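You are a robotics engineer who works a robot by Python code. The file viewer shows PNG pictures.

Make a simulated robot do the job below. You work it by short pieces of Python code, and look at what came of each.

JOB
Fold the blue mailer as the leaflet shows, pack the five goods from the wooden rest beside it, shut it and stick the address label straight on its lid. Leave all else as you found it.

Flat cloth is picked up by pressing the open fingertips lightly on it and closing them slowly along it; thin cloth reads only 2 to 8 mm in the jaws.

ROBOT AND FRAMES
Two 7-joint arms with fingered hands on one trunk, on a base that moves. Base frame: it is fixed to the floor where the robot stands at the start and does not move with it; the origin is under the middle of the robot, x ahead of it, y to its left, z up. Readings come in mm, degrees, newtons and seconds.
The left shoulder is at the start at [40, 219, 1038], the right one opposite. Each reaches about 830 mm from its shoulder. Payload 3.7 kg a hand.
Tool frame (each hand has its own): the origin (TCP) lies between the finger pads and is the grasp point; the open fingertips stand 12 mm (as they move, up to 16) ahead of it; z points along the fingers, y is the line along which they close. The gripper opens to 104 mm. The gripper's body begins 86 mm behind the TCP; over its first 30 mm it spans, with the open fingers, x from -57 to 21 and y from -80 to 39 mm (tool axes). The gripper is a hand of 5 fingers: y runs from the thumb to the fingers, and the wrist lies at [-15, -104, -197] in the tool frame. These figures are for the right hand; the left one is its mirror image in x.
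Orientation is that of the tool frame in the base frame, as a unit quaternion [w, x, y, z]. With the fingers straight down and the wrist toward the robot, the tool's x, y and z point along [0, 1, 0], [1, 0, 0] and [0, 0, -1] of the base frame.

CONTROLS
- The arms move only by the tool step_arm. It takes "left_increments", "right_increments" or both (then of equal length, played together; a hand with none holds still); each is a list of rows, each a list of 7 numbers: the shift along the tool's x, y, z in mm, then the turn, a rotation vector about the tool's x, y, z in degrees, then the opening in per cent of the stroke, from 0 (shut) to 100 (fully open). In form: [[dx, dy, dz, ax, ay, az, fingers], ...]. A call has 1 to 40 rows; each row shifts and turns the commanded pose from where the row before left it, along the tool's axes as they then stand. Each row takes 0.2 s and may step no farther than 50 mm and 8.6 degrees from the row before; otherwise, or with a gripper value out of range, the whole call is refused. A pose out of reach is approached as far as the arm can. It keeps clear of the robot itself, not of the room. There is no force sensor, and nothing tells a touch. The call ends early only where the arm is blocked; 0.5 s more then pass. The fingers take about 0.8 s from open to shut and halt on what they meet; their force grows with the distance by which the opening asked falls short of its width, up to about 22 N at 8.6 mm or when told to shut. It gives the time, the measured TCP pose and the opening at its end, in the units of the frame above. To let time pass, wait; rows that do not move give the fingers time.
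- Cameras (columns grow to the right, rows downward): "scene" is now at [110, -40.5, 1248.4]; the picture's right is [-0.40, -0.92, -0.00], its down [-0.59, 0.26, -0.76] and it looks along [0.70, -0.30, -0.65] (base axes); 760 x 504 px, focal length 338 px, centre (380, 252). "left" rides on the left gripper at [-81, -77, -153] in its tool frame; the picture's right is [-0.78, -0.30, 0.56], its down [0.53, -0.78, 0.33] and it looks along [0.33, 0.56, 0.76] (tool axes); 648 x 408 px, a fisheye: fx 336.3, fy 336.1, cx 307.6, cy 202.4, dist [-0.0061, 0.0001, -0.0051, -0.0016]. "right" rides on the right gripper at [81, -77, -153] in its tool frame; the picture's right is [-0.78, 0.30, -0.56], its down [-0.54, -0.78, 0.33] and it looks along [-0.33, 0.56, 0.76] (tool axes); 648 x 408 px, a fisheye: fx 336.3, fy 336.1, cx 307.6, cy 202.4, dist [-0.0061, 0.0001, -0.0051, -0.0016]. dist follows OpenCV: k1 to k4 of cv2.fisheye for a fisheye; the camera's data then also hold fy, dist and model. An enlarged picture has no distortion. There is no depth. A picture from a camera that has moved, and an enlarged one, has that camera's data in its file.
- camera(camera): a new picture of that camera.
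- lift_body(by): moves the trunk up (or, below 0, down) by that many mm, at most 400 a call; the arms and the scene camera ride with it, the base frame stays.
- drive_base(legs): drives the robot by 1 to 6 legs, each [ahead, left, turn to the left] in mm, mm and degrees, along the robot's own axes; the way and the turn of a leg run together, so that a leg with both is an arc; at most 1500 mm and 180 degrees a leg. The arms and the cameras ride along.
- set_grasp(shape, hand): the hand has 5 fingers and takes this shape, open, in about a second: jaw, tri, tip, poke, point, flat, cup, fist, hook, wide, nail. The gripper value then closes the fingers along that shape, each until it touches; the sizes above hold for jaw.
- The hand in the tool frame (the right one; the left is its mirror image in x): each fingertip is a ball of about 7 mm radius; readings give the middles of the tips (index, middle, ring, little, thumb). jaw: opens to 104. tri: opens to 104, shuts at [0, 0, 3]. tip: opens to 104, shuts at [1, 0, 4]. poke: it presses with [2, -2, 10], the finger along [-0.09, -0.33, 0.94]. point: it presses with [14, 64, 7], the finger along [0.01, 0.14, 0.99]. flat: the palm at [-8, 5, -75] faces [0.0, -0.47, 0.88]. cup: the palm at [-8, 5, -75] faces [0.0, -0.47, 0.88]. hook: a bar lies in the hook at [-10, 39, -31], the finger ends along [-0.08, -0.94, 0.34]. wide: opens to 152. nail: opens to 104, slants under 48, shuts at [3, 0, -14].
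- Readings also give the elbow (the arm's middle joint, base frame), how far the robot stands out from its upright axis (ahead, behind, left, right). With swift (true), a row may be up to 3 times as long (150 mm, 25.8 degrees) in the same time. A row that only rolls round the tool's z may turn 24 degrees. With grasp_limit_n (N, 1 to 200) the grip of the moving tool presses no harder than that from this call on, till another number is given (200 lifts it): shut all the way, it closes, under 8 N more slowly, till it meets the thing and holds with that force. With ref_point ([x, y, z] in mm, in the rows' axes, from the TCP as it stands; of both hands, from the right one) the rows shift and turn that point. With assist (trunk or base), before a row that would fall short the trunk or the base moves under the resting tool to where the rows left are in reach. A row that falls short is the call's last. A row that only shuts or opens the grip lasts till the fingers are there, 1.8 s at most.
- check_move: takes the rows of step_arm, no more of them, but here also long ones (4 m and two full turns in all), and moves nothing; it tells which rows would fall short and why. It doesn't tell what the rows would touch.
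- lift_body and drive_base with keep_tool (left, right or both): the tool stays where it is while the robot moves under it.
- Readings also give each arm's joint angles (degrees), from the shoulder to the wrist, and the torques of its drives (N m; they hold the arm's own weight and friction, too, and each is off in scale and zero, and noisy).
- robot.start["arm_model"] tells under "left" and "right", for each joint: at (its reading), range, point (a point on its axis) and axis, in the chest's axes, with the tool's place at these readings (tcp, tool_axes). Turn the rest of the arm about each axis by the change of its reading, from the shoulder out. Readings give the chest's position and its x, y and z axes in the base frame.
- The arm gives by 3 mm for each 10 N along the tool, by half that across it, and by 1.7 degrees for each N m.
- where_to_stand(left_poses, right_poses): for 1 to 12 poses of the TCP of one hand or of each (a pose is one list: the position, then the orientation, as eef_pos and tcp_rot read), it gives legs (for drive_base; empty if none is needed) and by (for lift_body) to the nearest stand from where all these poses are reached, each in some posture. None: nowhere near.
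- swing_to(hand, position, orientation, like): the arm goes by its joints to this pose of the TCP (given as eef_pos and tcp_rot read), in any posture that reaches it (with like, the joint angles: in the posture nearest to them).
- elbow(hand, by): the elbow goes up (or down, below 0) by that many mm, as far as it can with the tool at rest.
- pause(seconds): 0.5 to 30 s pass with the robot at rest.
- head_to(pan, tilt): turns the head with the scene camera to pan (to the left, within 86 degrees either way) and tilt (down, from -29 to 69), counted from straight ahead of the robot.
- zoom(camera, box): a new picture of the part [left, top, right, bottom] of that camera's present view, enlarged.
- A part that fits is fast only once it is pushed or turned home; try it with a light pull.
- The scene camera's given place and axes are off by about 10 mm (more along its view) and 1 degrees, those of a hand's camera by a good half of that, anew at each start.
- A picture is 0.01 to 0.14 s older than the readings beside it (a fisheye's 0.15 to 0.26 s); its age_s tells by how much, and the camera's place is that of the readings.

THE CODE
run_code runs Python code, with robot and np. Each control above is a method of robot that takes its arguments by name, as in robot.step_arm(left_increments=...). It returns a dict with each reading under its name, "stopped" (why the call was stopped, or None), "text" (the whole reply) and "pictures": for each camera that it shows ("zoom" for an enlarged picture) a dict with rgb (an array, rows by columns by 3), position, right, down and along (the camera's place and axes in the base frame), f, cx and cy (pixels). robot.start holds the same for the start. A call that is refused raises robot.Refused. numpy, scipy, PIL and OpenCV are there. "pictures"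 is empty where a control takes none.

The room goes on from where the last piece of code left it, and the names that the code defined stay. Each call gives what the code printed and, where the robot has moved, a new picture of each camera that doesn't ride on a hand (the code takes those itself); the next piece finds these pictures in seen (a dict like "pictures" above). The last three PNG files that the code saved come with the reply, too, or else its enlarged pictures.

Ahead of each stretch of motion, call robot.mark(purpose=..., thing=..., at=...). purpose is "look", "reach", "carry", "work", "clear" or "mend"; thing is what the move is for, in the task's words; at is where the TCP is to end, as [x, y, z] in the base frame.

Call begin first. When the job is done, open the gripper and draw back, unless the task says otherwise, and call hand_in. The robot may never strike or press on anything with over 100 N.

Request:
begin()

```text
The code runs in /workdir/runs/start0.
t: 0.0
left_eef_pos: [592.3, 45.8, 1030.6]
left_tcp_rot: [-0.001, 0.707, 0.707, 0.001]
left_finger_gap: 103.2
left_shape: jaw
left_fingertips: [[-5.9, 58.5, 2.9], [11.5, 58.6, 3.6], [28.4, 59.8, 0.1], [42.4, 56.8, -18.8], [-0.8, -58.5, 1.9]]
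left_joint angles: [82.9, 1.8, -34.7, 74.7, 27.4, -111.9, 35.7]
left_joint torques: [22.2, -1.55, 6.02, 3.2, -0.48, 1.0, 0.19]
left_elbow: [357.1, 218.6, 1014.7]
right_eef_pos: [368.7, -359.1, 1094.7]
right_tcp_rot: [-0.002, 0.708, 0.707, 0.0]
right_finger_gap: 103.5
right_shape: jaw
right_fingertips: [[6.0, 58.3, 3.0], [-11.2, 58.6, 3.5], [-28.0, 58.5, 0.3], [-42.7, 56.9, -19.1], [0.7, -59.0, 2.2]]
right_joint angles: [13.5, 115.5, 22.1, 112.7, 110.4, -78.1, 30.5]
right_joint torques: [4.65, 9.09, 3.27, -3.76, -0.4, 0.57, -0.05]
right_elbow: [22.5, -501.3, 1179.0]
trunk travel left (down, up): [-275.0, 196.0]
robot x, y, heading: [0.6, 3.9, 0.3]
stands out: [668.0, 409.0, 286.0, 581.0]
chest position: [1.6, -2.9, 1037.7]
chest axes: [[1.0, 0.0, -0.0012], [0.0, 1.0, 0.0018], [0.0012, -0.0018, 1.0]]
head pan, tilt: [-23.4, 40.1]
at 0 s; pictures: scene
```

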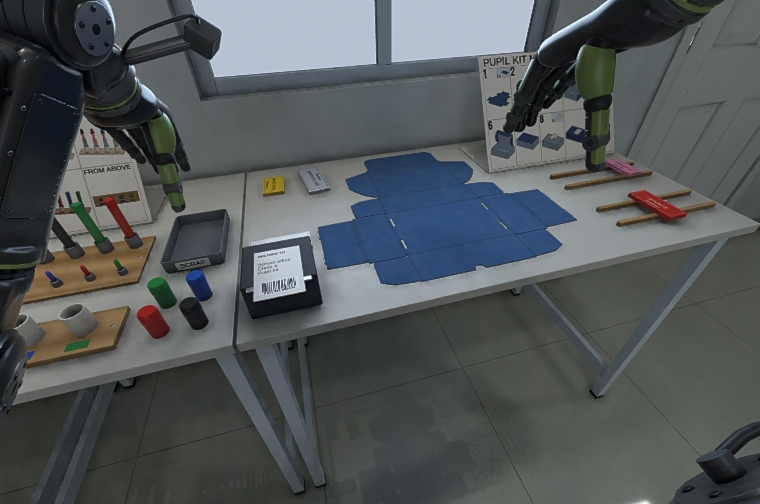

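```python
import json
from PIL import Image
print(robot.start.keys())
print(robot.start['arm_model'])
r=robot.zoom(camera='scene',box=[470,40,630,180])
print(r['pictures']['zoom'].keys(), r['pictures']['zoom']['rgb'].shape)
print({k:v for k,v in r['pictures']['zoom'].items() if k!='rgb'})
Image.fromarray(r['pictures']['zoom']['rgb']).save('a.png')
r=robot.camera(camera='right')
Image.fromarray(r['pictures']['right']['rgb']).save('b.png')
print({k:v for k,v in r['pictures']['right'].items() if k!='rgb'})
r=robot.camera(camera='left')
Image.fromarray(r['pictures']['left']['rgb']).save('c.png')
```

```text
dict_keys(['stopped', 'text', 't', 'left_eef_pos', 'left_tcp_rot', 'left_finger_gap', 'left_shape', 'left_fingertips', 'left_joint angles', 'left_joint torques', 'left_elbow', 'right_eef_pos', 'right_tcp_rot', 'right_finger_gap', 'right_shape', 'right_fingertips', 'right_joint angles', 'right_joint torques', 'right_elbow', 'trunk travel left (down, up)', 'robot x, y, heading', 'stands out', 'chest position', 'chest axes', 'head pan, tilt', 'pictures', 'arm_model'])
{'left': {'at': [82.88, 1.79, -34.73, 74.69, 27.42, -111.91, 35.71], 'range': [[-66.0, 170.0], [-23.0, 147.0], [-147.0, 147.0], [2.0, 144.0], [-164.0, 164.0], [-115.0, 115.0], [-172.0, 172.0]], 'point': [[38.8, 152.4, 0.4], [38.8, 221.0, 0.2], [133.2, 223.9, -11.4], [355.8, 219.4, -22.4], [409.6, 172.5, 41.5], [484.5, 65.0, 191.5], [517.6, 64.9, 147.6]], 'axis': [[0.0, -1.0, 0.0018], [0.1227, 0.0017, 0.9924], [-0.992, -0.031, 0.1227], [-0.0444, -0.8224, -0.5671], [-0.3763, 0.5397, -0.7531], [-0.4656, -0.8129, -0.3498], [-0.6028, 0.0019, 0.7979]], 'slides': [False, False, False, False, False, False, False], 'tcp': [589.2, 49.6, -5.6], 'tool_axes': [[-0.0002, 1.0, -0.0025], [1.0, 0.0002, 0.0012], [0.0012, -0.0025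, -1.0]]}, 'right': {'at': [13.54, 115.49, 22.06, 112.69, 110.42, -78.15, 30.52], 'range': [[-66.0, 170.0], [-23.0, 147.0], [-147.0, 147.0], [2.0, 144.0], [-164.0, 164.0], [-115.0, 115.0], [-172.0, 172.0]], 'point': [[38.8, -148.8, 0.9], [38.8, -217.3, 1.0], [29.2, -303.1, 41.0], [23.1, -500.2, 145.1], [102.2, -468.9, 189.3], [260.8, -369.8, 257.6], [293.9, -369.9, 213.7]], 'axis': [[0.0, -1.0, 0.0018], [-0.9719, -0.0004, -0.2353], [-0.1013, -0.9019, 0.4199], [-0.5619, 0.4001, 0.724], [0.7965, 0.4979, 0.343], [0.4052, -0.8607, 0.3083], [0.6028, -0.002, -0.7979]], 'slides': [False, False, False, False, False, False, False], 'tcp': [365.5, -355.3, 60.4], 'tool_axes': [[0.0, 1.0, -0.0025], [1.0, 0.0, 0.0013], [0.0013, -0.0025, -1.0]]}}
dict_keys(['position', 'right', 'down', 'along', 'f', 'cx', 'cy', 'age_s', 'rgb']) (504, 760, 3)
{'position': array([ 110. ,  -40.5, 1248.4]), 'right': array([-0.3972, -0.9177, -0.0011]), 'down': array([-0.5925,  0.2574, -0.7633]), 'along': array([ 0.7008, -0.3025, -0.646 ]), 'f': 1215.5, 'cx': -232.0, 'cy': 763.2, 'age_s': 0.025}
{'position': array([ 292.8, -277.9, 1246.1]), 'right': array([ 0.2966, -0.7774,  0.5547]), 'down': array([-0.7778, -0.5337, -0.3319]), 'along': array([ 0.5542, -0.333 , -0.763 ]), 'f': 336.3, 'cx': 307.6, 'cy': 202.4, 'fy': 336.1, 'dist': array([-0.0061,  0.0001, -0.0051, -0.0016]), 'model': 'fisheye', 'age_s': 0.188}
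at 0 s; pictures: a.png, b.png, c.png
```

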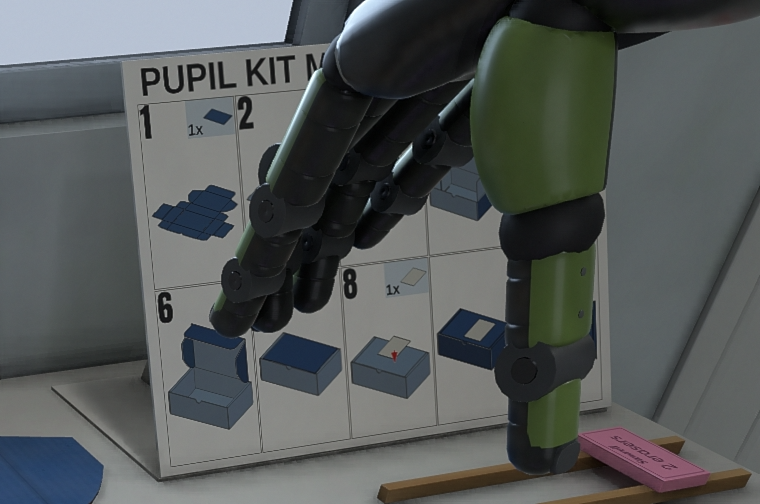

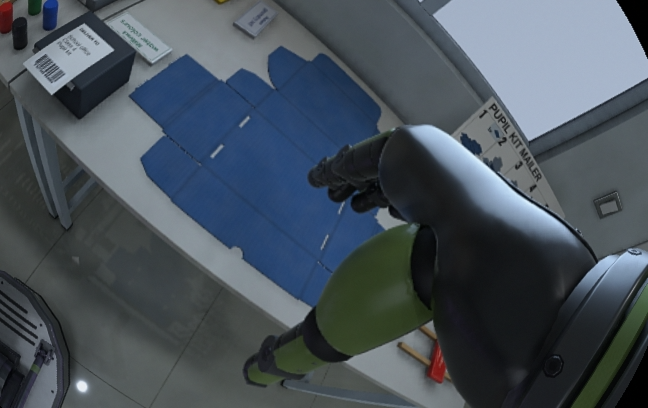

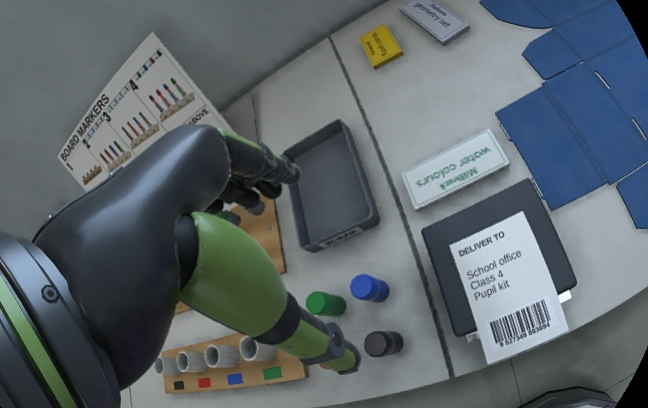

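```python
def Z(cam,box,name):
    r=robot.zoom(camera=cam,box=box)
    p=r['pictures']['zoom']
    Image.fromarray(p['rgb']).save(name)
    return p
z1=Z('scene',[540,140,740,250],'a.png')
z2=Z('scene',[300,135,590,305],'b.png')
z3=Z('scene',[225,150,375,330],'c.png')
```

```text
at 0 s; pictures: a.png, b.png, c.png
```

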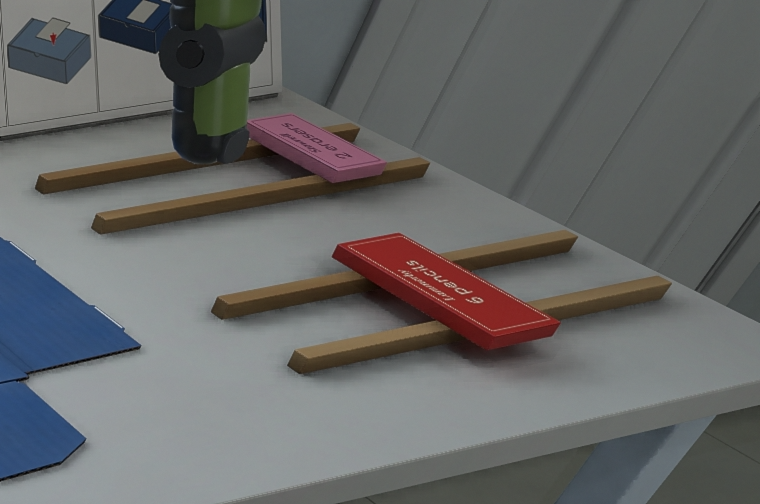

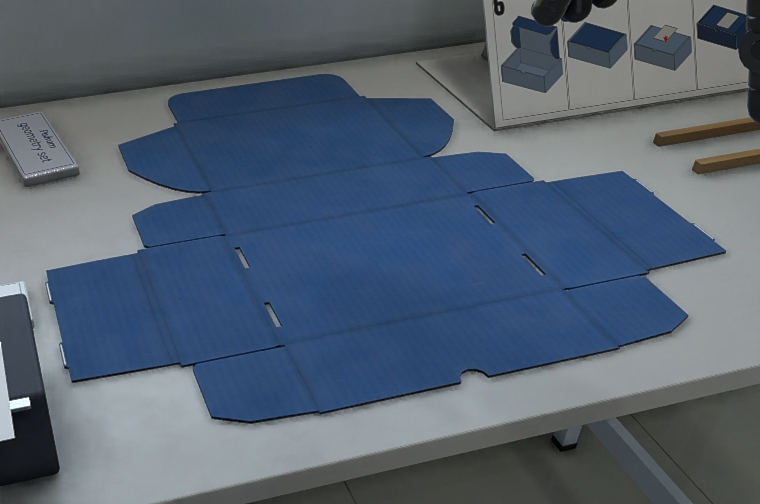

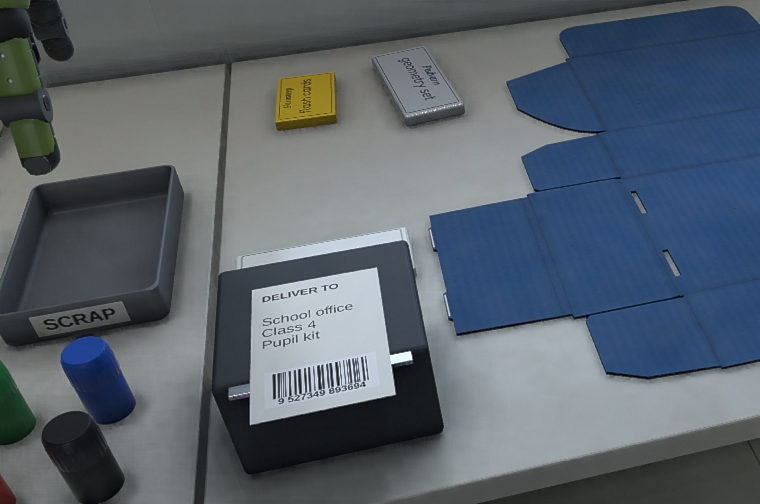

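```python
z4=Z('right',[440,85,580,230],'a.png')
z5=Z('left',[340,0,520,110],'b.png')
z6=Z('left',[390,110,600,380],'c.png')
```

```text
at 0 s; pictures: a.png, b.png, c.png
```

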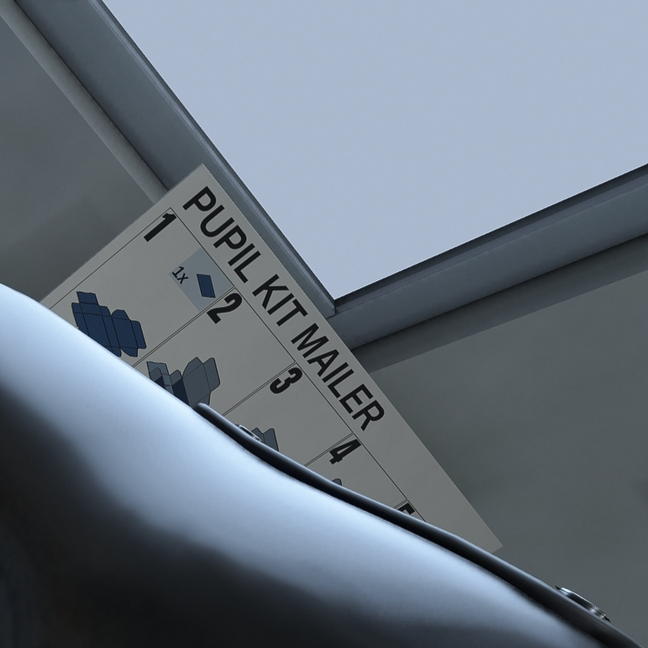

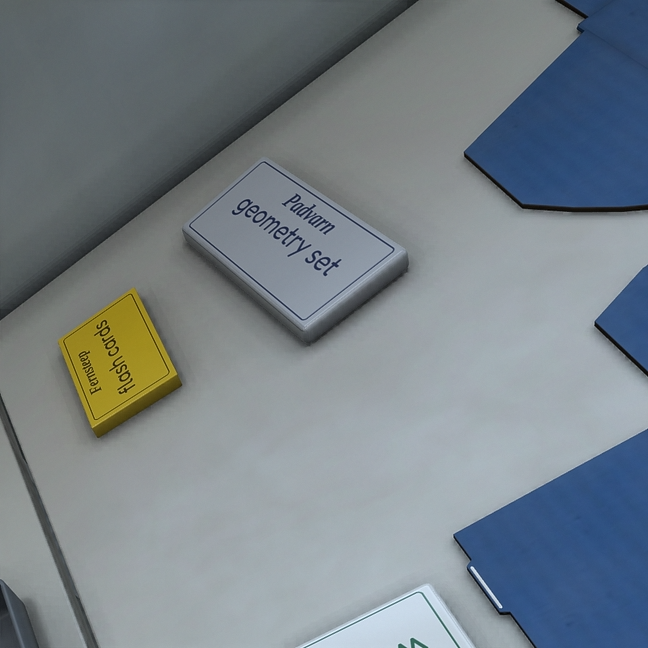

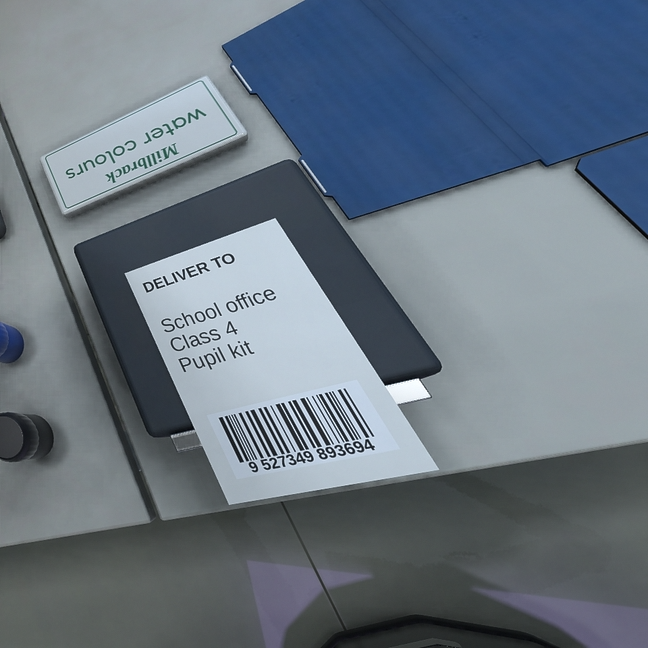

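```python
import cv2
from scipy.spatial.transform import Rotation as Rot
def ray(p,u,v):
    if p.get('model')=='fisheye':
        K=np.array([[p['f'],0,p['cx']],[0,p['fy'],p['cy']],[0,0,1]])
        xy=cv2.fisheye.undistortPoints(np.array([[[u,v]]],float),K,np.array(p['dist'],float))[0,0]
        x,y=xy
    else:
        x=(u-p['cx'])/p['f']; y=(v-p['cy'])/p.get('fy',p['f'])
    d=x*np.array(p['right'])+y*np.array(p['down'])+np.array(p['along'])
    return np.array(p['position'],float),d/np.linalg.norm(d)
def onz(p,u,v,z):
    o,d=ray(p,u,v); return o+d*(z-o[2])/d[2]
def tri(*obs):
    A=np.zeros((3,3));b=np.zeros(3);R=[]
    for p,u,v in obs:
        o,d=ray(p,u,v);M=np.eye(3)-np.outer(d,d);A+=M;b+=M@o;R.append((o,M))
    x=np.linalg.solve(A,b)
    return x,[round(float(np.linalg.norm(M@(x-o))),1) for o,M in R]
def proj(p,X):
    X=np.atleast_2d(np.array(X,float))-np.array(p['position'])
    c=np.stack([X@np.array(p['right']),X@np.array(p['down']),X@np.array(p['along'])],1)
    if p.get('model')=='fisheye':
        r=np.hypot(c[:,0],c[:,1]);th=np.arctan2(r,c[:,2]);k=p['dist']
        td=th*(1+k[0]*th**2+k[1]*th**4+k[2]*th**6+k[3]*th**8)
        return np.stack([p['cx']+p['f']*td*c[:,0]/r,p['cy']+p['fy']*td*c[:,1]/r],1)
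    return np.stack([p['cx']+p['f']*c[:,0]/c[:,2],p['cy']+p['f']*c[:,1]/c[:,2]],1)
np.set_printoptions(precision=1,suppress=True,linewidth=150)
print(tri((z3,430,215),(z5,454,535)))
print(tri((z3,430,215),(z6,222,46)))
print(tri((z3,456,333),(z6,350,218)))
print(tri((z3,507,82),(z5,464,152)))
print(tri((z3,522,156),(z5,595,322)))
print(tri((z3,587,317),(z6,577,166)))
print('label',tri((z3,252,290),(z6,125,273)),tri((z3,377,268),(z6,275,218)),tri((z3,250,424),(z6,229,504)),tri((z3,396,395),(z6,439,470)))
z7=Z('right',[120,30,400,310],'a.png')
z8=Z('right',[10,0,190,130],'b.png')
```

```text
(array([ 743.6, -160.2,  793. ]), [1.4, 1.4])
(array([ 743.5, -160.1,  793. ]), [1.4, 1.4])
(array([ 594.9, -138.5,  796.6]), [1.6, 1.6])
(array([ 938.4, -293.8,  791.3]), [2.6, 2.6])
(array([ 795.3, -258.5,  795.1]), [1.6, 1.6])
(array([ 568.9, -226. ,  801.1]), [0.6, 0.6])
label (array([607.7, -18.1, 866.4]), [1.4, 1.4]) (array([595.9, -94.7, 868.7]), [1.9, 1.9]) (array([491.3,  -2.1, 869.8]), [1.0, 1.0]) (array([480.1, -78.3, 871.1]), [1.4, 1.4])
at 0 s; pictures: a.png, b.png
```

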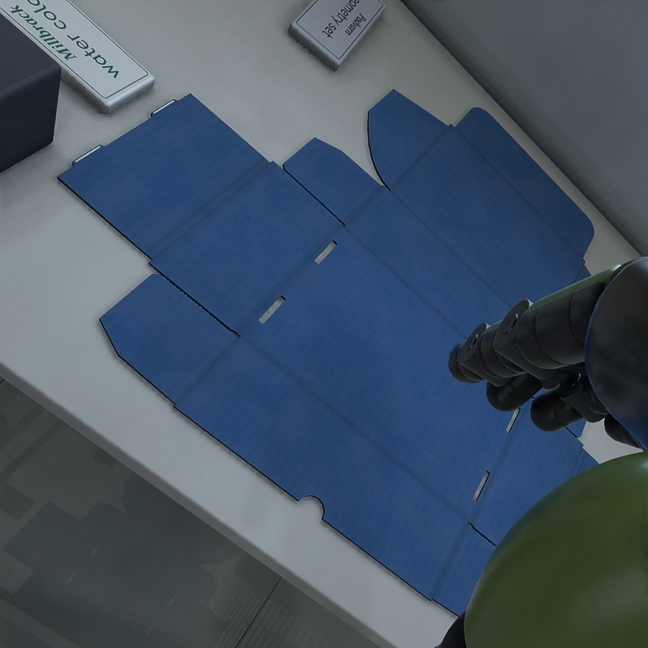

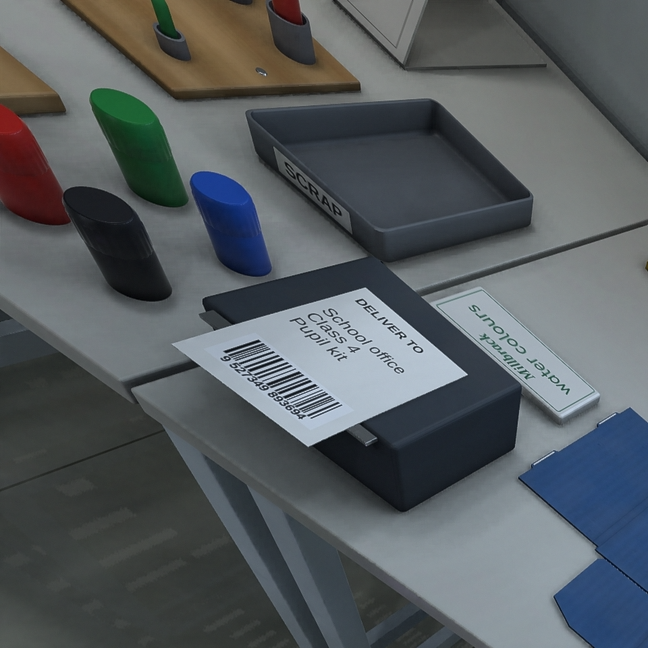

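```python
print(tri((z5,454,535),(z7,191,94)),tri((z6,350,218),(z7,58,178)),tri((z5,464,152),(z7,394,90)),tri((z6,577,166),(z7,153,275)))
print(tri((z3,430,215),(z7,191,94)),tri((z3,456,333),(z7,58,178)),tri((z2,318,412),(z7,174,406)),tri((z2,619,348),(z7,433,601)))
print('label',tri((z8,367,288),(z6,125,273)),tri((z8,467,375),(z6,275,218)),tri((z8,172,344),(z6,229,504)),tri((z8,308,446),(z6,439,470)))
def ortho(p,z,x0,x1,y0,y1,s=1.0,grid=50):
    xs=np.arange(x1,x0,-1/s);ys=np.arange(y1,y0,-1/s)
    Y,X=np.meshgrid(ys,xs)
    P=np.stack([X.ravel(),Y.ravel(),np.full(X.size,z)],1)
    uv=proj(p,P).reshape(X.shape+(2,)).astype(np.float32)
    im=cv2.remap(np.ascontiguousarray(p['rgb']),uv[...,0],uv[...,1],cv2.INTER_CUBIC)
    if grid:
        for x in np.arange(np.ceil(x0/grid)*grid,x1,grid):
            r=int((x1-x)*s);cv2.line(im,(0,r),(8,r),(255,255,0),1);cv2.putText(im,str(int(x)),(10,r+4),0,0.4,(255,255,0),1)
            for y in np.arange(np.ceil(y0/grid)*grid,y1,grid):
                cv2.circle(im,(int((y1-y)*s),r),1,(255,255,0),-1)
        for y in np.arange(np.ceil(y0/grid)*grid,y1,grid):
            c=int((y1-y)*s);cv2.putText(im,str(int(y)),(c-15,12),0,0.4,(255,255,0),1)
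    return im
z9=Z('scene',[220,100,760,340],'b.png')
Image.fromarray(ortho(z9,797,300,1100,-1250,100,0.9)).save('a.png')
Image.fromarray(ortho(z2,797,400,1050,-800,-100,1.5)).save('c.png')
```

```text
(array([ 724.9, -150.9,  818.4]), [4.0, 4.0]) (array([ 586.7, -131.7,  814.4]), [5.7, 5.7]) (array([ 908.7, -277.5,  818.2]), [1.9, 1.9]) (array([ 562.9, -216.4,  813.7]), [5.4, 5.4])
(array([ 716.6, -151.7,  816.5]), [4.1, 4.1]) (array([ 576.9, -131.7,  816.2]), [2.9, 2.9]) (array([ 475.3, -276.9,  818.5]), [2.1, 2.1]) (array([ 443.4, -510.4,  820.4]), [2.3, 2.3])
label (array([596.5, -17. , 887.5]), [6.0, 6.0]) (array([586.1, -89.1, 887.4]), [6.1, 6.1]) (array([487.3,   0. , 882.5]), [6.5, 6.5]) (array([476.9, -73.8, 884.1]), [6.2, 6.2])
at 0 s; pictures: b.png, a.png, c.png
```

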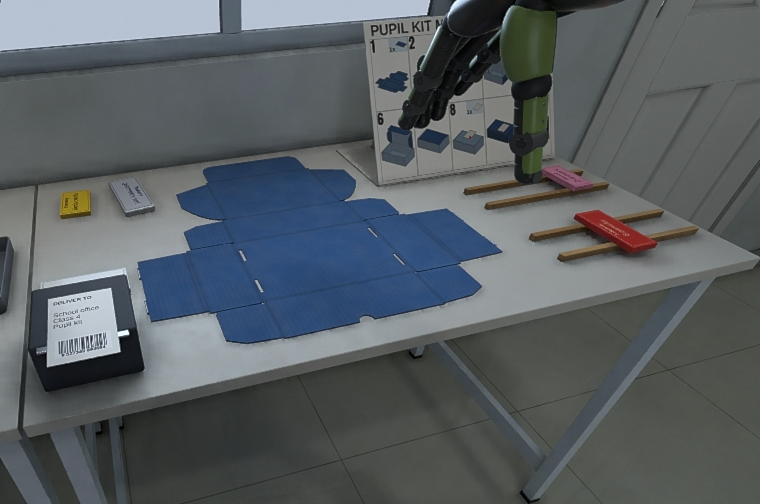

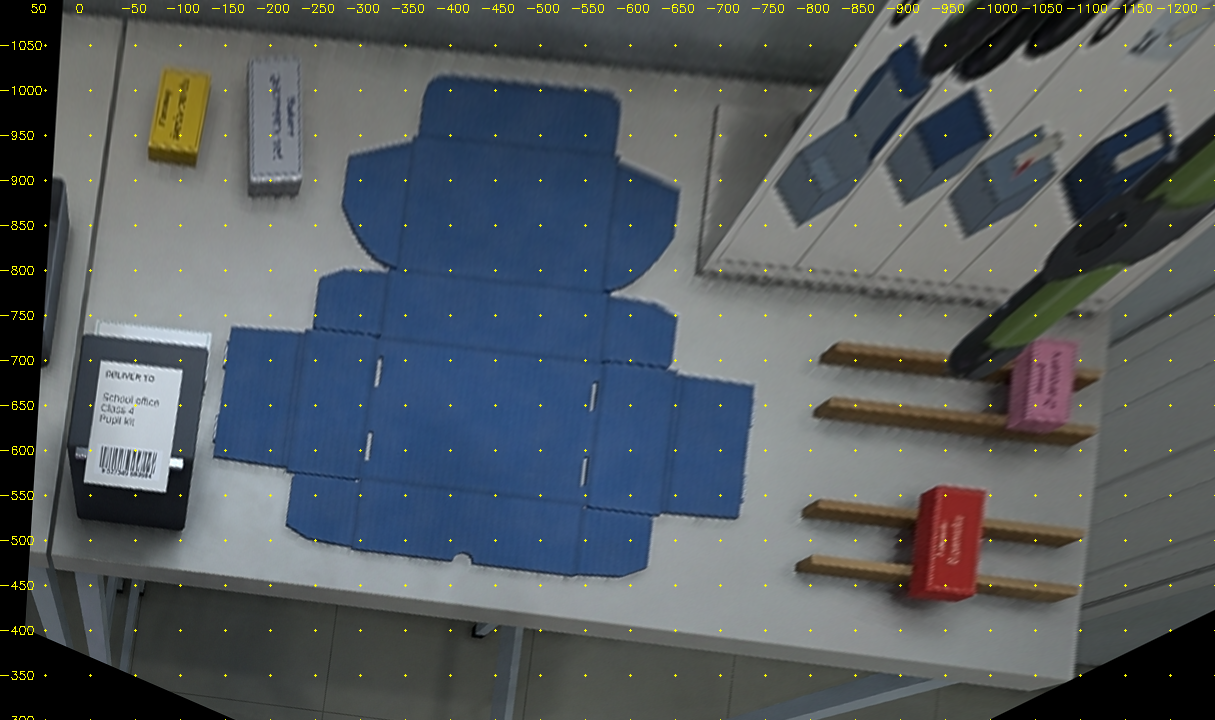

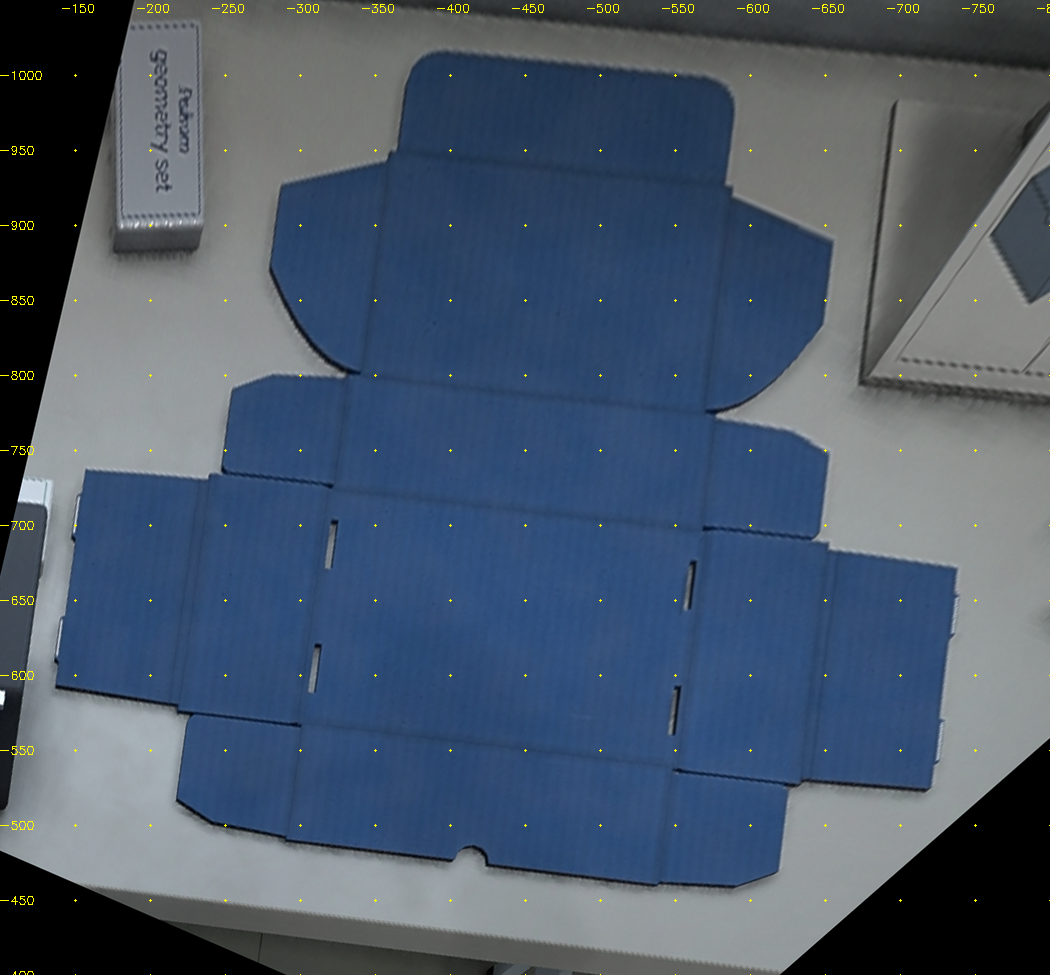

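```python
pr=robot.camera(camera='right')['pictures']['right']
pl=robot.camera(camera='left')['pictures']['left']
ps=robot.camera(camera='scene')['pictures']['scene']
Image.fromarray(ortho(pr,200,-400,900,-900,500,0.6,100)).save('a.png')
Z('right',[0,150,260,408],'b.png')
Z('scene',[200,230,760,504],'c.png')
for uv in [(298,490),(320,484),(597,396),(517,292),(303,340)]:
    print(uv,onz(ps,*uv,0))
```

```text
(298, 490) [510.3  66.9   0. ]
(320, 484) [498.5  -0.5   0. ]
(597, 396) [  357.5 -1045.3     0. ]
(517, 292) [  905.3 -1132.2     0. ]
(303, 340) [1051.3  -79.1    0. ]
at 0 s; pictures: a.png, b.png, c.png
```

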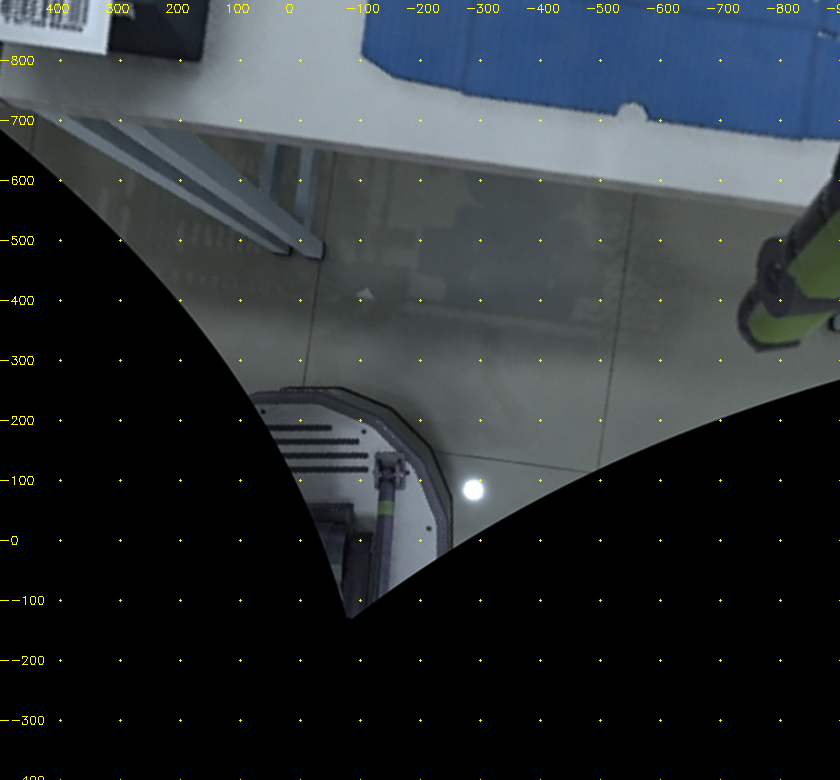

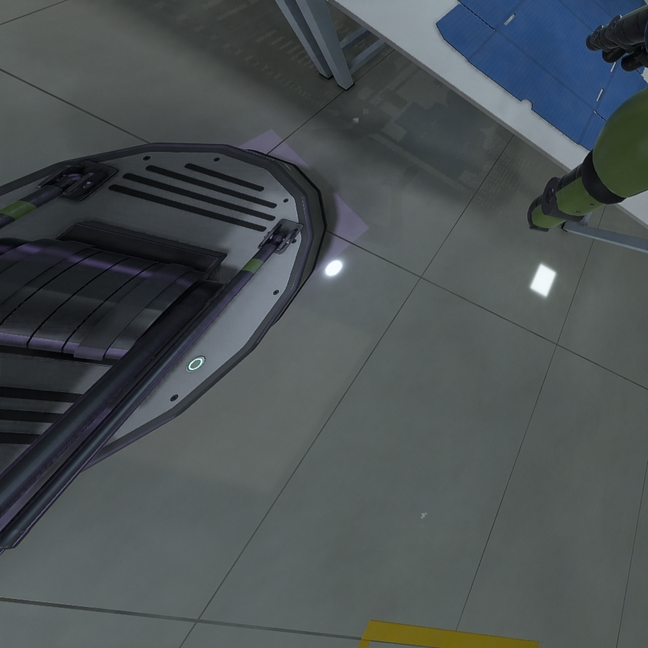

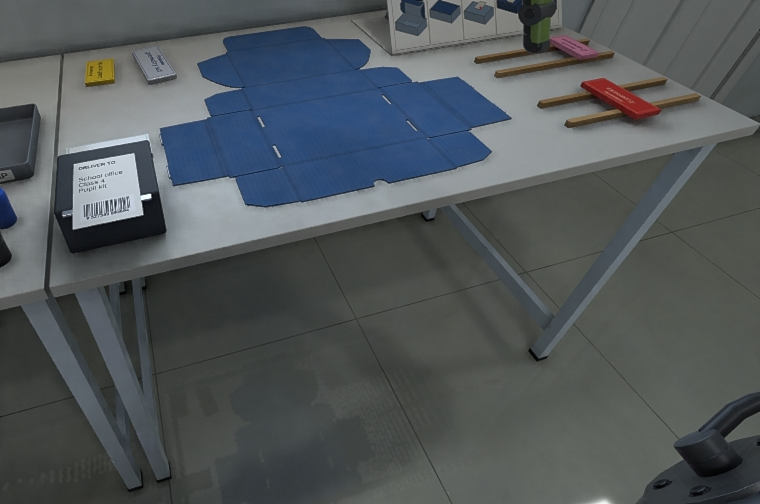

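```python
Z('scene',[305,215,431,299],'a.png')
Z('scene',[470,180,596,264],'b.png')
Z('scene',[335,140,485,215],'c.png')
```

```text
at 0 s; pictures: a.png, b.png, c.png
```

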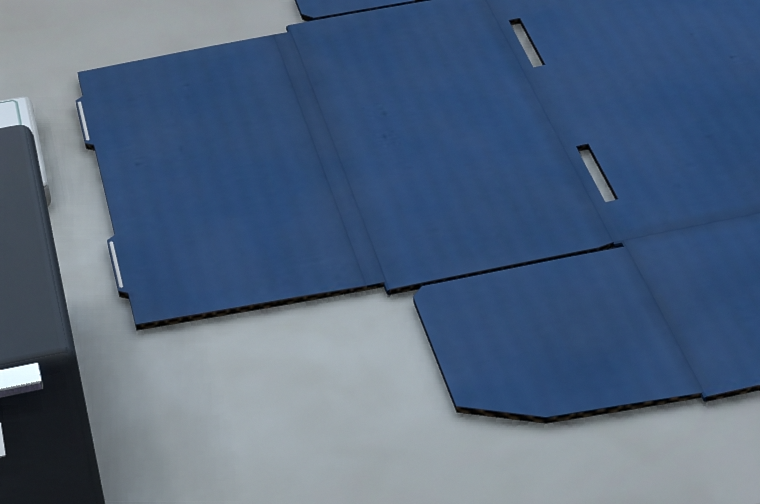

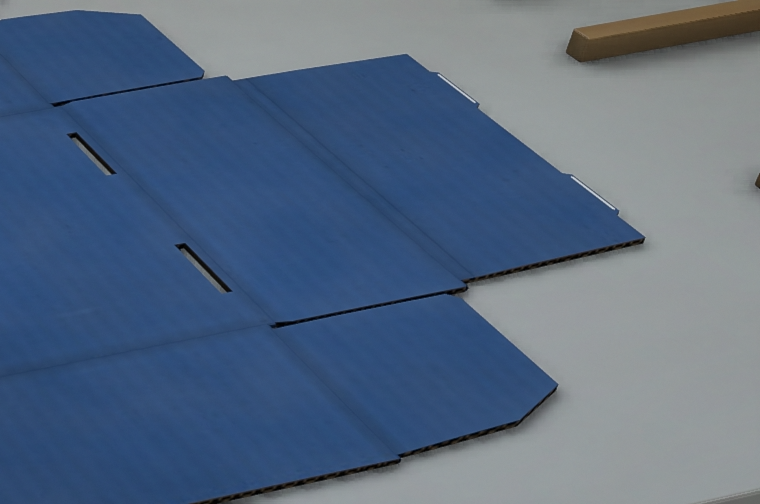

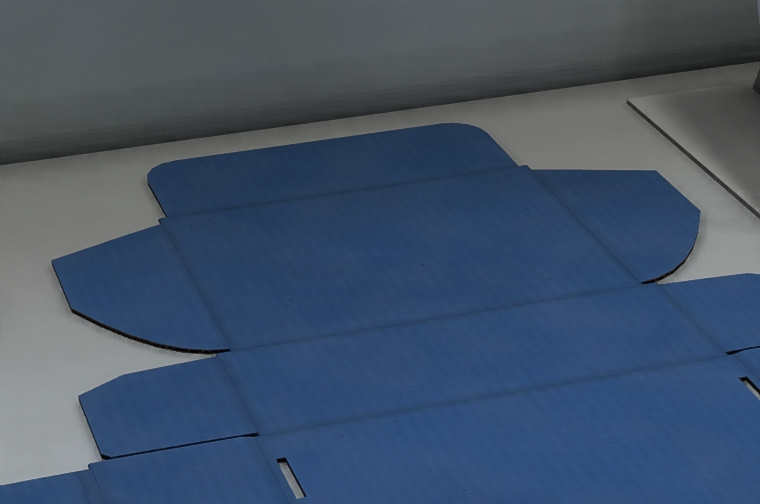

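```python
Z('right',[115,50,215,190],'a.png')
Z('left',[480,90,648,240],'b.png')
Z('right',[130,150,330,320],'c.png')
```

```text
at 0 s; pictures: a.png, b.png, c.png
```

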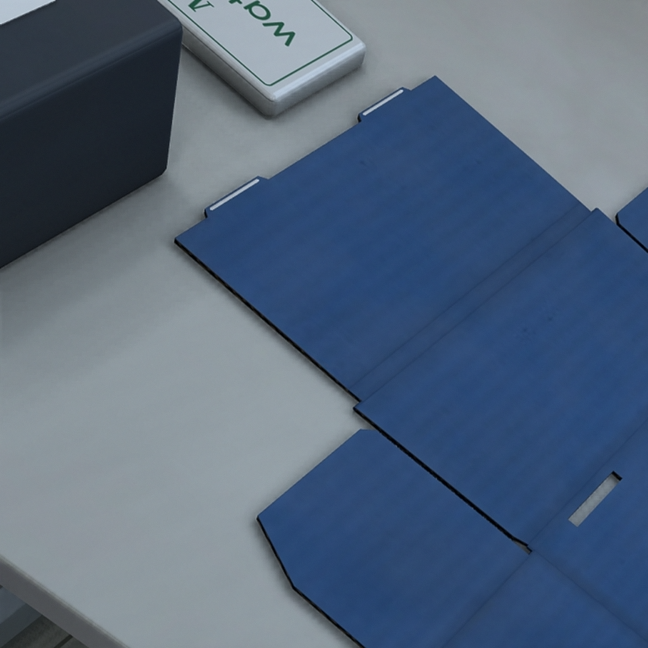

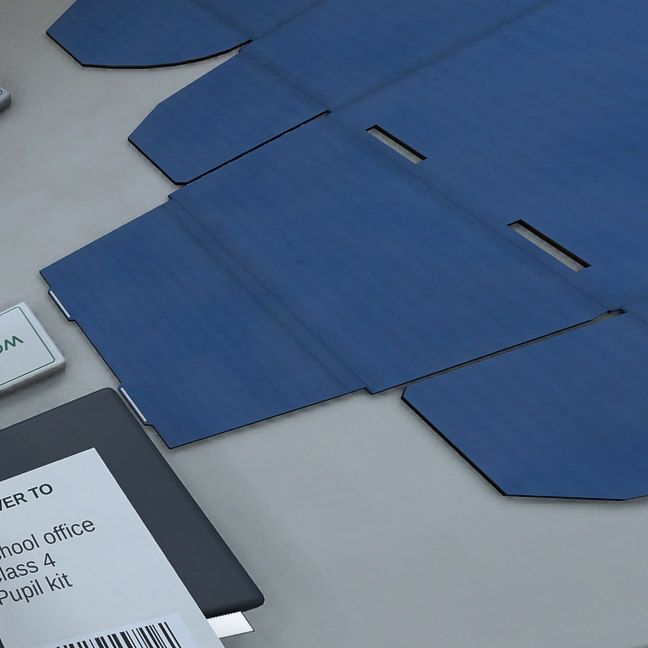

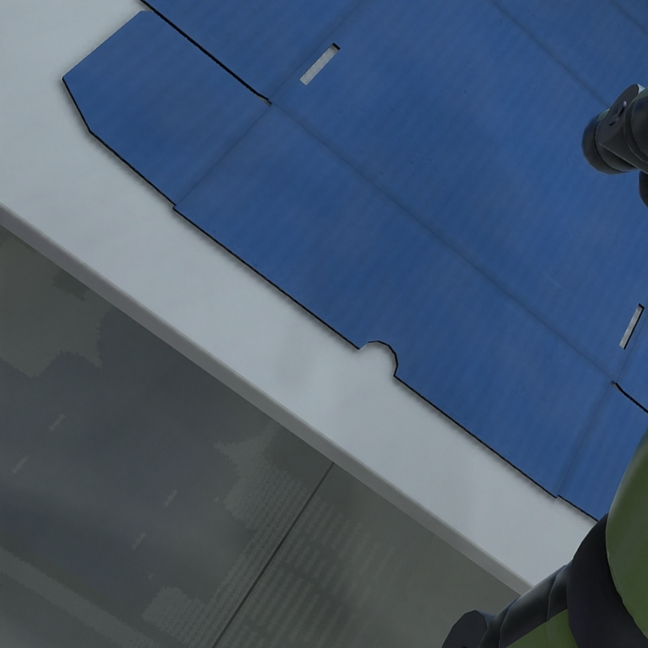

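```python
from scipy.optimize import least_squares
AM=robot.start['arm_model']
def fk(side,q,full=False):
    m=AM[side];R=np.eye(3);t=np.zeros(3);pts=[];axs=[]
    for i in range(7):
        ax=np.array(m['axis'][i]);ax=ax/np.linalg.norm(ax);p=np.array(m['point'][i])
        pts.append(R@p+t);axs.append(R@ax)
        Ri=Rot.from_rotvec(ax*np.radians(q[i]-m['at'][i])).as_matrix()
        t=R@(p-Ri@p)+t;R=R@Ri
    P=R@np.array(m['tcp'])+t;T=R@np.array(m['tool_axes']).T
    return (P,T,np.array(pts),np.array(axs)) if full else (P,T)
def q2R(q): return Rot.from_quat([q[1],q[2],q[3],q[0]]).as_matrix()
def R2q(R):
    q=Rot.from_matrix(R).as_quat();return [q[3],q[0],q[1],q[2]]
for s in ['left','right']:
    P,T,pts,axs=fk(s,robot.start[s+'_joint angles'],True)
    print(P,T.round(2),pts,np.linalg.norm(pts[3]-pts[1]),np.linalg.norm(pts[5]-pts[3]))
    print('wrist in tool',T.T@(pts[5]-P),T.T@axs[6],(T.T@axs[5]).round(2))
def ik(side,P,T,q0,w=0.02):
    rg=np.array(AM[side]['range']);lo=rg[:,0]+2;hi=rg[:,1]-2
    q=np.clip(np.array(q0,float),lo,hi)
    for it in range(80):
        p,t,pts,axs=fk(side,q,True)
        e=np.r_[P-p,200*Rot.from_matrix(T@t.T).as_rotvec()]
        if np.linalg.norm(e)<0.05:break
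        J=np.vstack([np.cross(axs,p-pts).T,200*axs.T])*np.pi/180
        fr=np.ones(7,bool)
        for k in range(3):
            Jf=J*fr
            dq=Jf.T@np.linalg.solve(Jf@Jf.T+0.05*np.eye(6),e)
            bad=((q<=lo+1e-6)&(dq<0))|((q>=hi-1e-6)&(dq>0))
            if not bad.any():break
            fr&=~bad
        dq*=min(1,15/max(1e-9,np.abs(dq).max()))
        q=np.clip(q+dq,lo,hi)
    return q,np.linalg.norm(e)
def Rz(d): return Rot.from_euler('z',d,degrees=True).as_matrix()
def Ry(d): return Rot.from_euler('y',d,degrees=True).as_matrix()
def Rx(d): return Rot.from_euler('x',d,degrees=True).as_matrix()
DOWN=np.array([[0,1,0],[1,0,0],[0,0,-1.]]).T
# reach map, right hand, chest frame
for cz in [1038,1140,1230]:
    print('chest',cz)
    for yaw,pitch in [(0,0),(45,0),(90,0),(135,0),(-45,0),(-90,0),(0,45),(90,45),(45,45)]:
        T=Rz(yaw)@Ry(-pitch)@DOWN
        out=''
        for y in [100,0,-150,-300]:
            for x in [300,400,500,600,700,800]:
                best=min(ik('right',np.array([x,y,815-cz]),T,q0)[1] for q0 in [[40,40,0,90,60,-60,0],AM['right']['at']])
                out+='o' if best<1 else '.'
            out+=' '
        print(yaw,pitch,out)
```

```text
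[589.3  49.7  -5.2] [[-0.  1.  0.]
 [ 1.  0. -0.]
 [-0.  0. -1.]] [[ 38.8 152.4   0.4]
 [ 38.8 221.    0.2]
 [133.2 223.9 -11.4]
 [355.8 219.5 -22.3]
 [409.6 172.6  41.7]
 [484.4  65.2 191.8]
 [517.6  65.1 147.9]] 317.80862173433354 293.52386628510243
wrist in tool [  14.9 -104.5 -197.3] [ 0.  -0.6 -0.8] [-0.8 -0.5  0.3]
[ 365.7 -355.2   60.5] [[-0.  1.  0.]
 [ 1.  0. -0.]
 [-0.  0. -1.]] [[  38.8 -148.8    0.9]
 [  38.8 -217.3    1. ]
 [  29.2 -303.1   41. ]
 [  23.2 -500.2  145.2]
 [ 102.3 -468.8  189.3]
 [ 260.8 -369.6  257.6]
 [ 294.  -369.7  213.7]] 317.87373360145796 293.5331330948526
wrist in tool [ -15.  -104.4 -197.3] [-0.   0.6  0.8] [-0.9  0.4 -0.3]
chest 1038
0 0 oooo.. ooooo. .oooo. .oooo. 
45 0 oooo.. oooo.. .oooo. oooo.. 
90 0 ooo... oooo.. oooo.. oooo.. 
135 0 ooo... ooo... ooo... ooo... 
-45 0 ..o... o..o.. .oooo. .oooo. 
-90 0 ...... ...... ...... .ooo.. 
0 45 ooooo. oooooo ..oooo .ooooo 
90 45 oooo.. oooo.. ooo... ooo... 
45 45 ooooo. .oooo. .oooo. ooooo. 
chest 1140
0 0 oooo.. ooooo. .oooo. .oooo. 
45 0 oooo.. oooo.. ooooo. oooo.. 
90 0 ooo... oooo.. oooo.. ooo... 
135 0 oo.... ooo... ooo... ooo... 
-45 0 ..o... .ooo.. ooooo. .oooo. 
-90 0 ...... ..o... ...o.. oooo.. 
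0 45 ooooo. ooooo. oooooo ooooo. 
90 45 ooo... ooo... ooo... oo.... 
45 45 ooooo. ooooo. ooooo. oooo.. 
chest 1230
0 0 oooo.. oooo.. ooooo. ooooo. 
45 0 oooo.. oooo.. oooo.. oooo.. 
90 0 ooo... ooo... ooo... ooo... 
135 0 oo.... ooo... ooo... ooo... 
-45 0 .oo... oooo.. oooo.. oooo.. 
-90 0 ...... ..o... ooo... oooo.. 
0 45 oooo.. ooooo. ooooo. ooooo. 
90 45 ooo... ooo... ooo... oo.... 
45 45 oooo.. oooo.. oooo.. oooo..
at 0 s; pictures: none, as the robot has not moved
```

```python
def show(r,keys=('t','stopped','left_eef_pos','left_tcp_rot','left_finger_gap','right_eef_pos','right_tcp_rot','right_finger_gap')):
    print({k:r.get(k) for k in keys})
robot.mark(purpose='reach',thing='blue mailer',at=[450,-770,1205])
r=robot.lift_body(by=110)
r=robot.drive_base(legs=[[145,-367,-7.1]])
print(r['text'])
r=robot.head_to(pan=-15,tilt=45)
print(r['text'])
```

```text
t: 5.2
left_eef_pos: [713.9, -411.9, 1140.3]
left_tcp_rot: [-0.003, 0.752, 0.659, 0.0]
left_finger_gap: 103.2
left_shape: jaw
left_fingertips: [[-5.9, 58.5, 2.9], [11.5, 58.6, 3.6], [28.4, 59.8, 0.1], [42.4, 56.8, -18.8], [-0.8, -58.5, 1.9]]
left_joint angles: [83.0, 1.9, -34.9, 74.9, 27.6, -112.1, 35.8]
left_joint torques: [21.64, -1.13, 6.45, 3.38, -0.41, 0.92, 0.18]
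left_elbow: [505.9, -207.8, 1122.1]
right_eef_pos: [440.9, -784.6, 1205.0]
right_tcp_rot: [-0.001, 0.753, 0.658, 0.0]
right_finger_gap: 103.5
right_shape: jaw
right_fingertips: [[6.0, 58.3, 3.0], [-11.2, 58.6, 3.5], [-28.0, 58.5, 0.3], [-42.7, 56.9, -19.1], [0.7, -59.0, 2.2]]
right_joint angles: [13.6, 115.5, 22.1, 112.7, 110.5, -78.2, 30.6]
right_joint torques: [4.93, 9.63, 3.82, -3.46, -0.32, 0.58, -0.01]
right_elbow: [78.8, -882.0, 1294.0]
trunk travel left (down, up): [-385.0, 87.0]
robot x, y, heading: [122.5, -385.3, -7.8]
stands out: [668.0, 353.0, 286.0, 582.0]
chest position: [122.2, -382.9, 1148.0]
chest axes: [[0.9913, -0.1313, -0.0017], [0.1313, 0.9913, 0.002], [0.0014, -0.0022, 1.0]]
head pan, tilt: [-23.4, 40.1]
t: 6.3
left_eef_pos: [714.0, -411.7, 1140.0]
left_tcp_rot: [-0.003, 0.752, 0.659, 0.0]
left_finger_gap: 103.2
left_shape: jaw
left_fingertips: [[-5.9, 58.5, 2.9], [11.5, 58.6, 3.6], [28.4, 59.8, 0.1], [42.4, 56.8, -18.8], [-0.8, -58.5, 1.9]]
left_joint angles: [83.0, 1.9, -34.9, 74.8, 27.6, -112.0, 35.8]
left_joint torques: [22.22, -1.34, 5.95, 3.22, -0.5, 1.04, 0.19]
left_elbow: [505.9, -207.8, 1122.1]
right_eef_pos: [441.0, -784.4, 1205.2]
right_tcp_rot: [-0.001, 0.752, 0.659, 0.0]
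right_finger_gap: 103.5
right_shape: jaw
right_fingertips: [[6.0, 58.3, 3.0], [-11.2, 58.6, 3.5], [-28.0, 58.5, 0.3], [-42.7, 56.9, -19.1], [0.7, -59.0, 2.2]]
right_joint angles: [13.6, 115.5, 22.1, 112.6, 110.5, -78.2, 30.5]
right_joint torques: [4.51, 9.22, 3.61, -3.73, -0.39, 0.58, -0.07]
right_elbow: [78.8, -882.0, 1294.0]
trunk travel left (down, up): [-385.0, 87.0]
robot x, y, heading: [122.5, -385.3, -7.8]
stands out: [668.0, 353.0, 286.0, 582.0]
chest position: [122.2, -382.6, 1148.0]
chest axes: [[0.9914, -0.1312, -0.0016], [0.1312, 0.9914, 0.0018], [0.0014, -0.002, 1.0]]
head pan, tilt: [-15.1, 44.9]
at 6 s; pictures: scene
```

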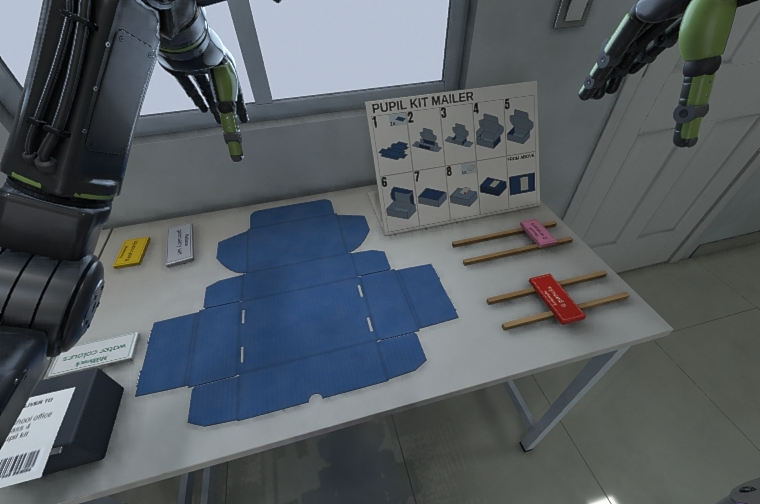

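```python
Z('scene',[372,105,462,170],'a.png')
Z('scene',[450,95,540,160],'b.png')
Z('scene',[380,150,545,232],'c.png')
```

```text
at 6 s; pictures: a.png, b.png, c.png
```

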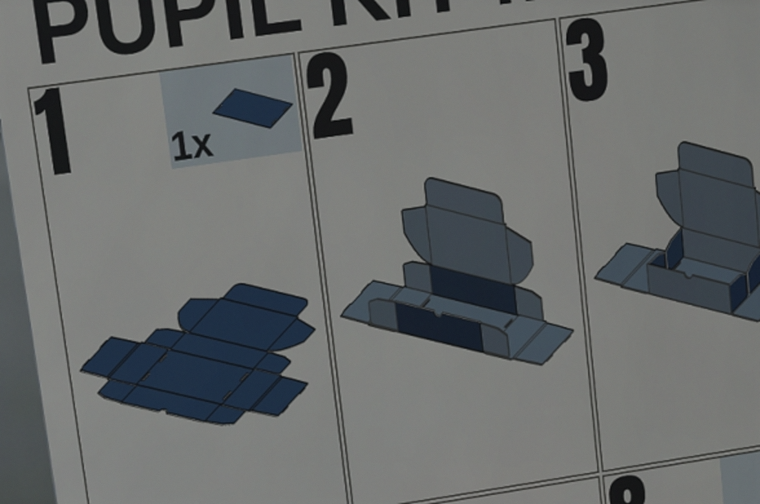

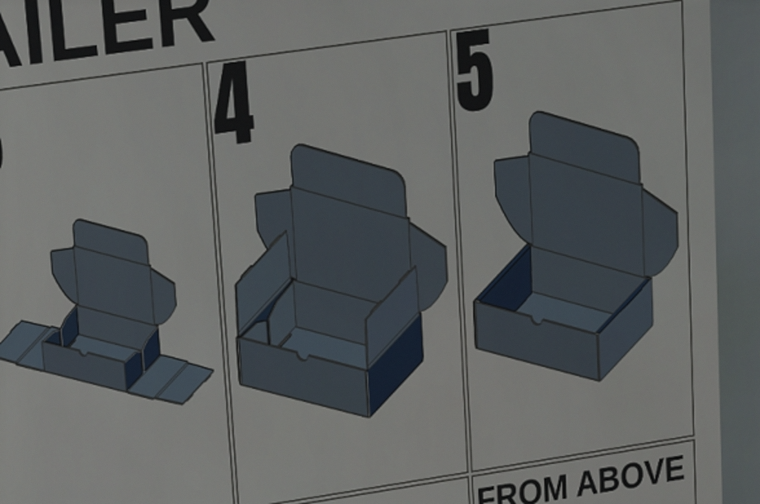

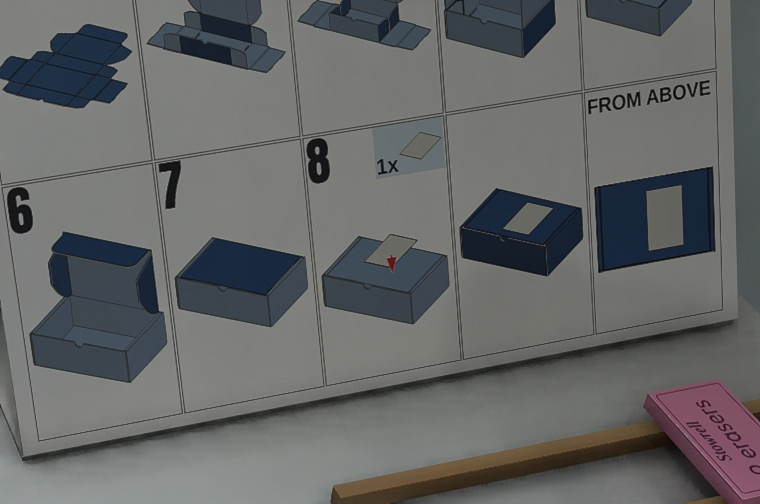

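```python
zl=Z('scene',[445,155,545,215],'a.png')
y1=Z('scene',[125,190,475,435],'b.png')
Image.fromarray(ortho(y1,805,400,1050,-800,-100,1.5)).save('c.png')
```

```text
at 6 s; pictures: a.png, b.png, c.png
```

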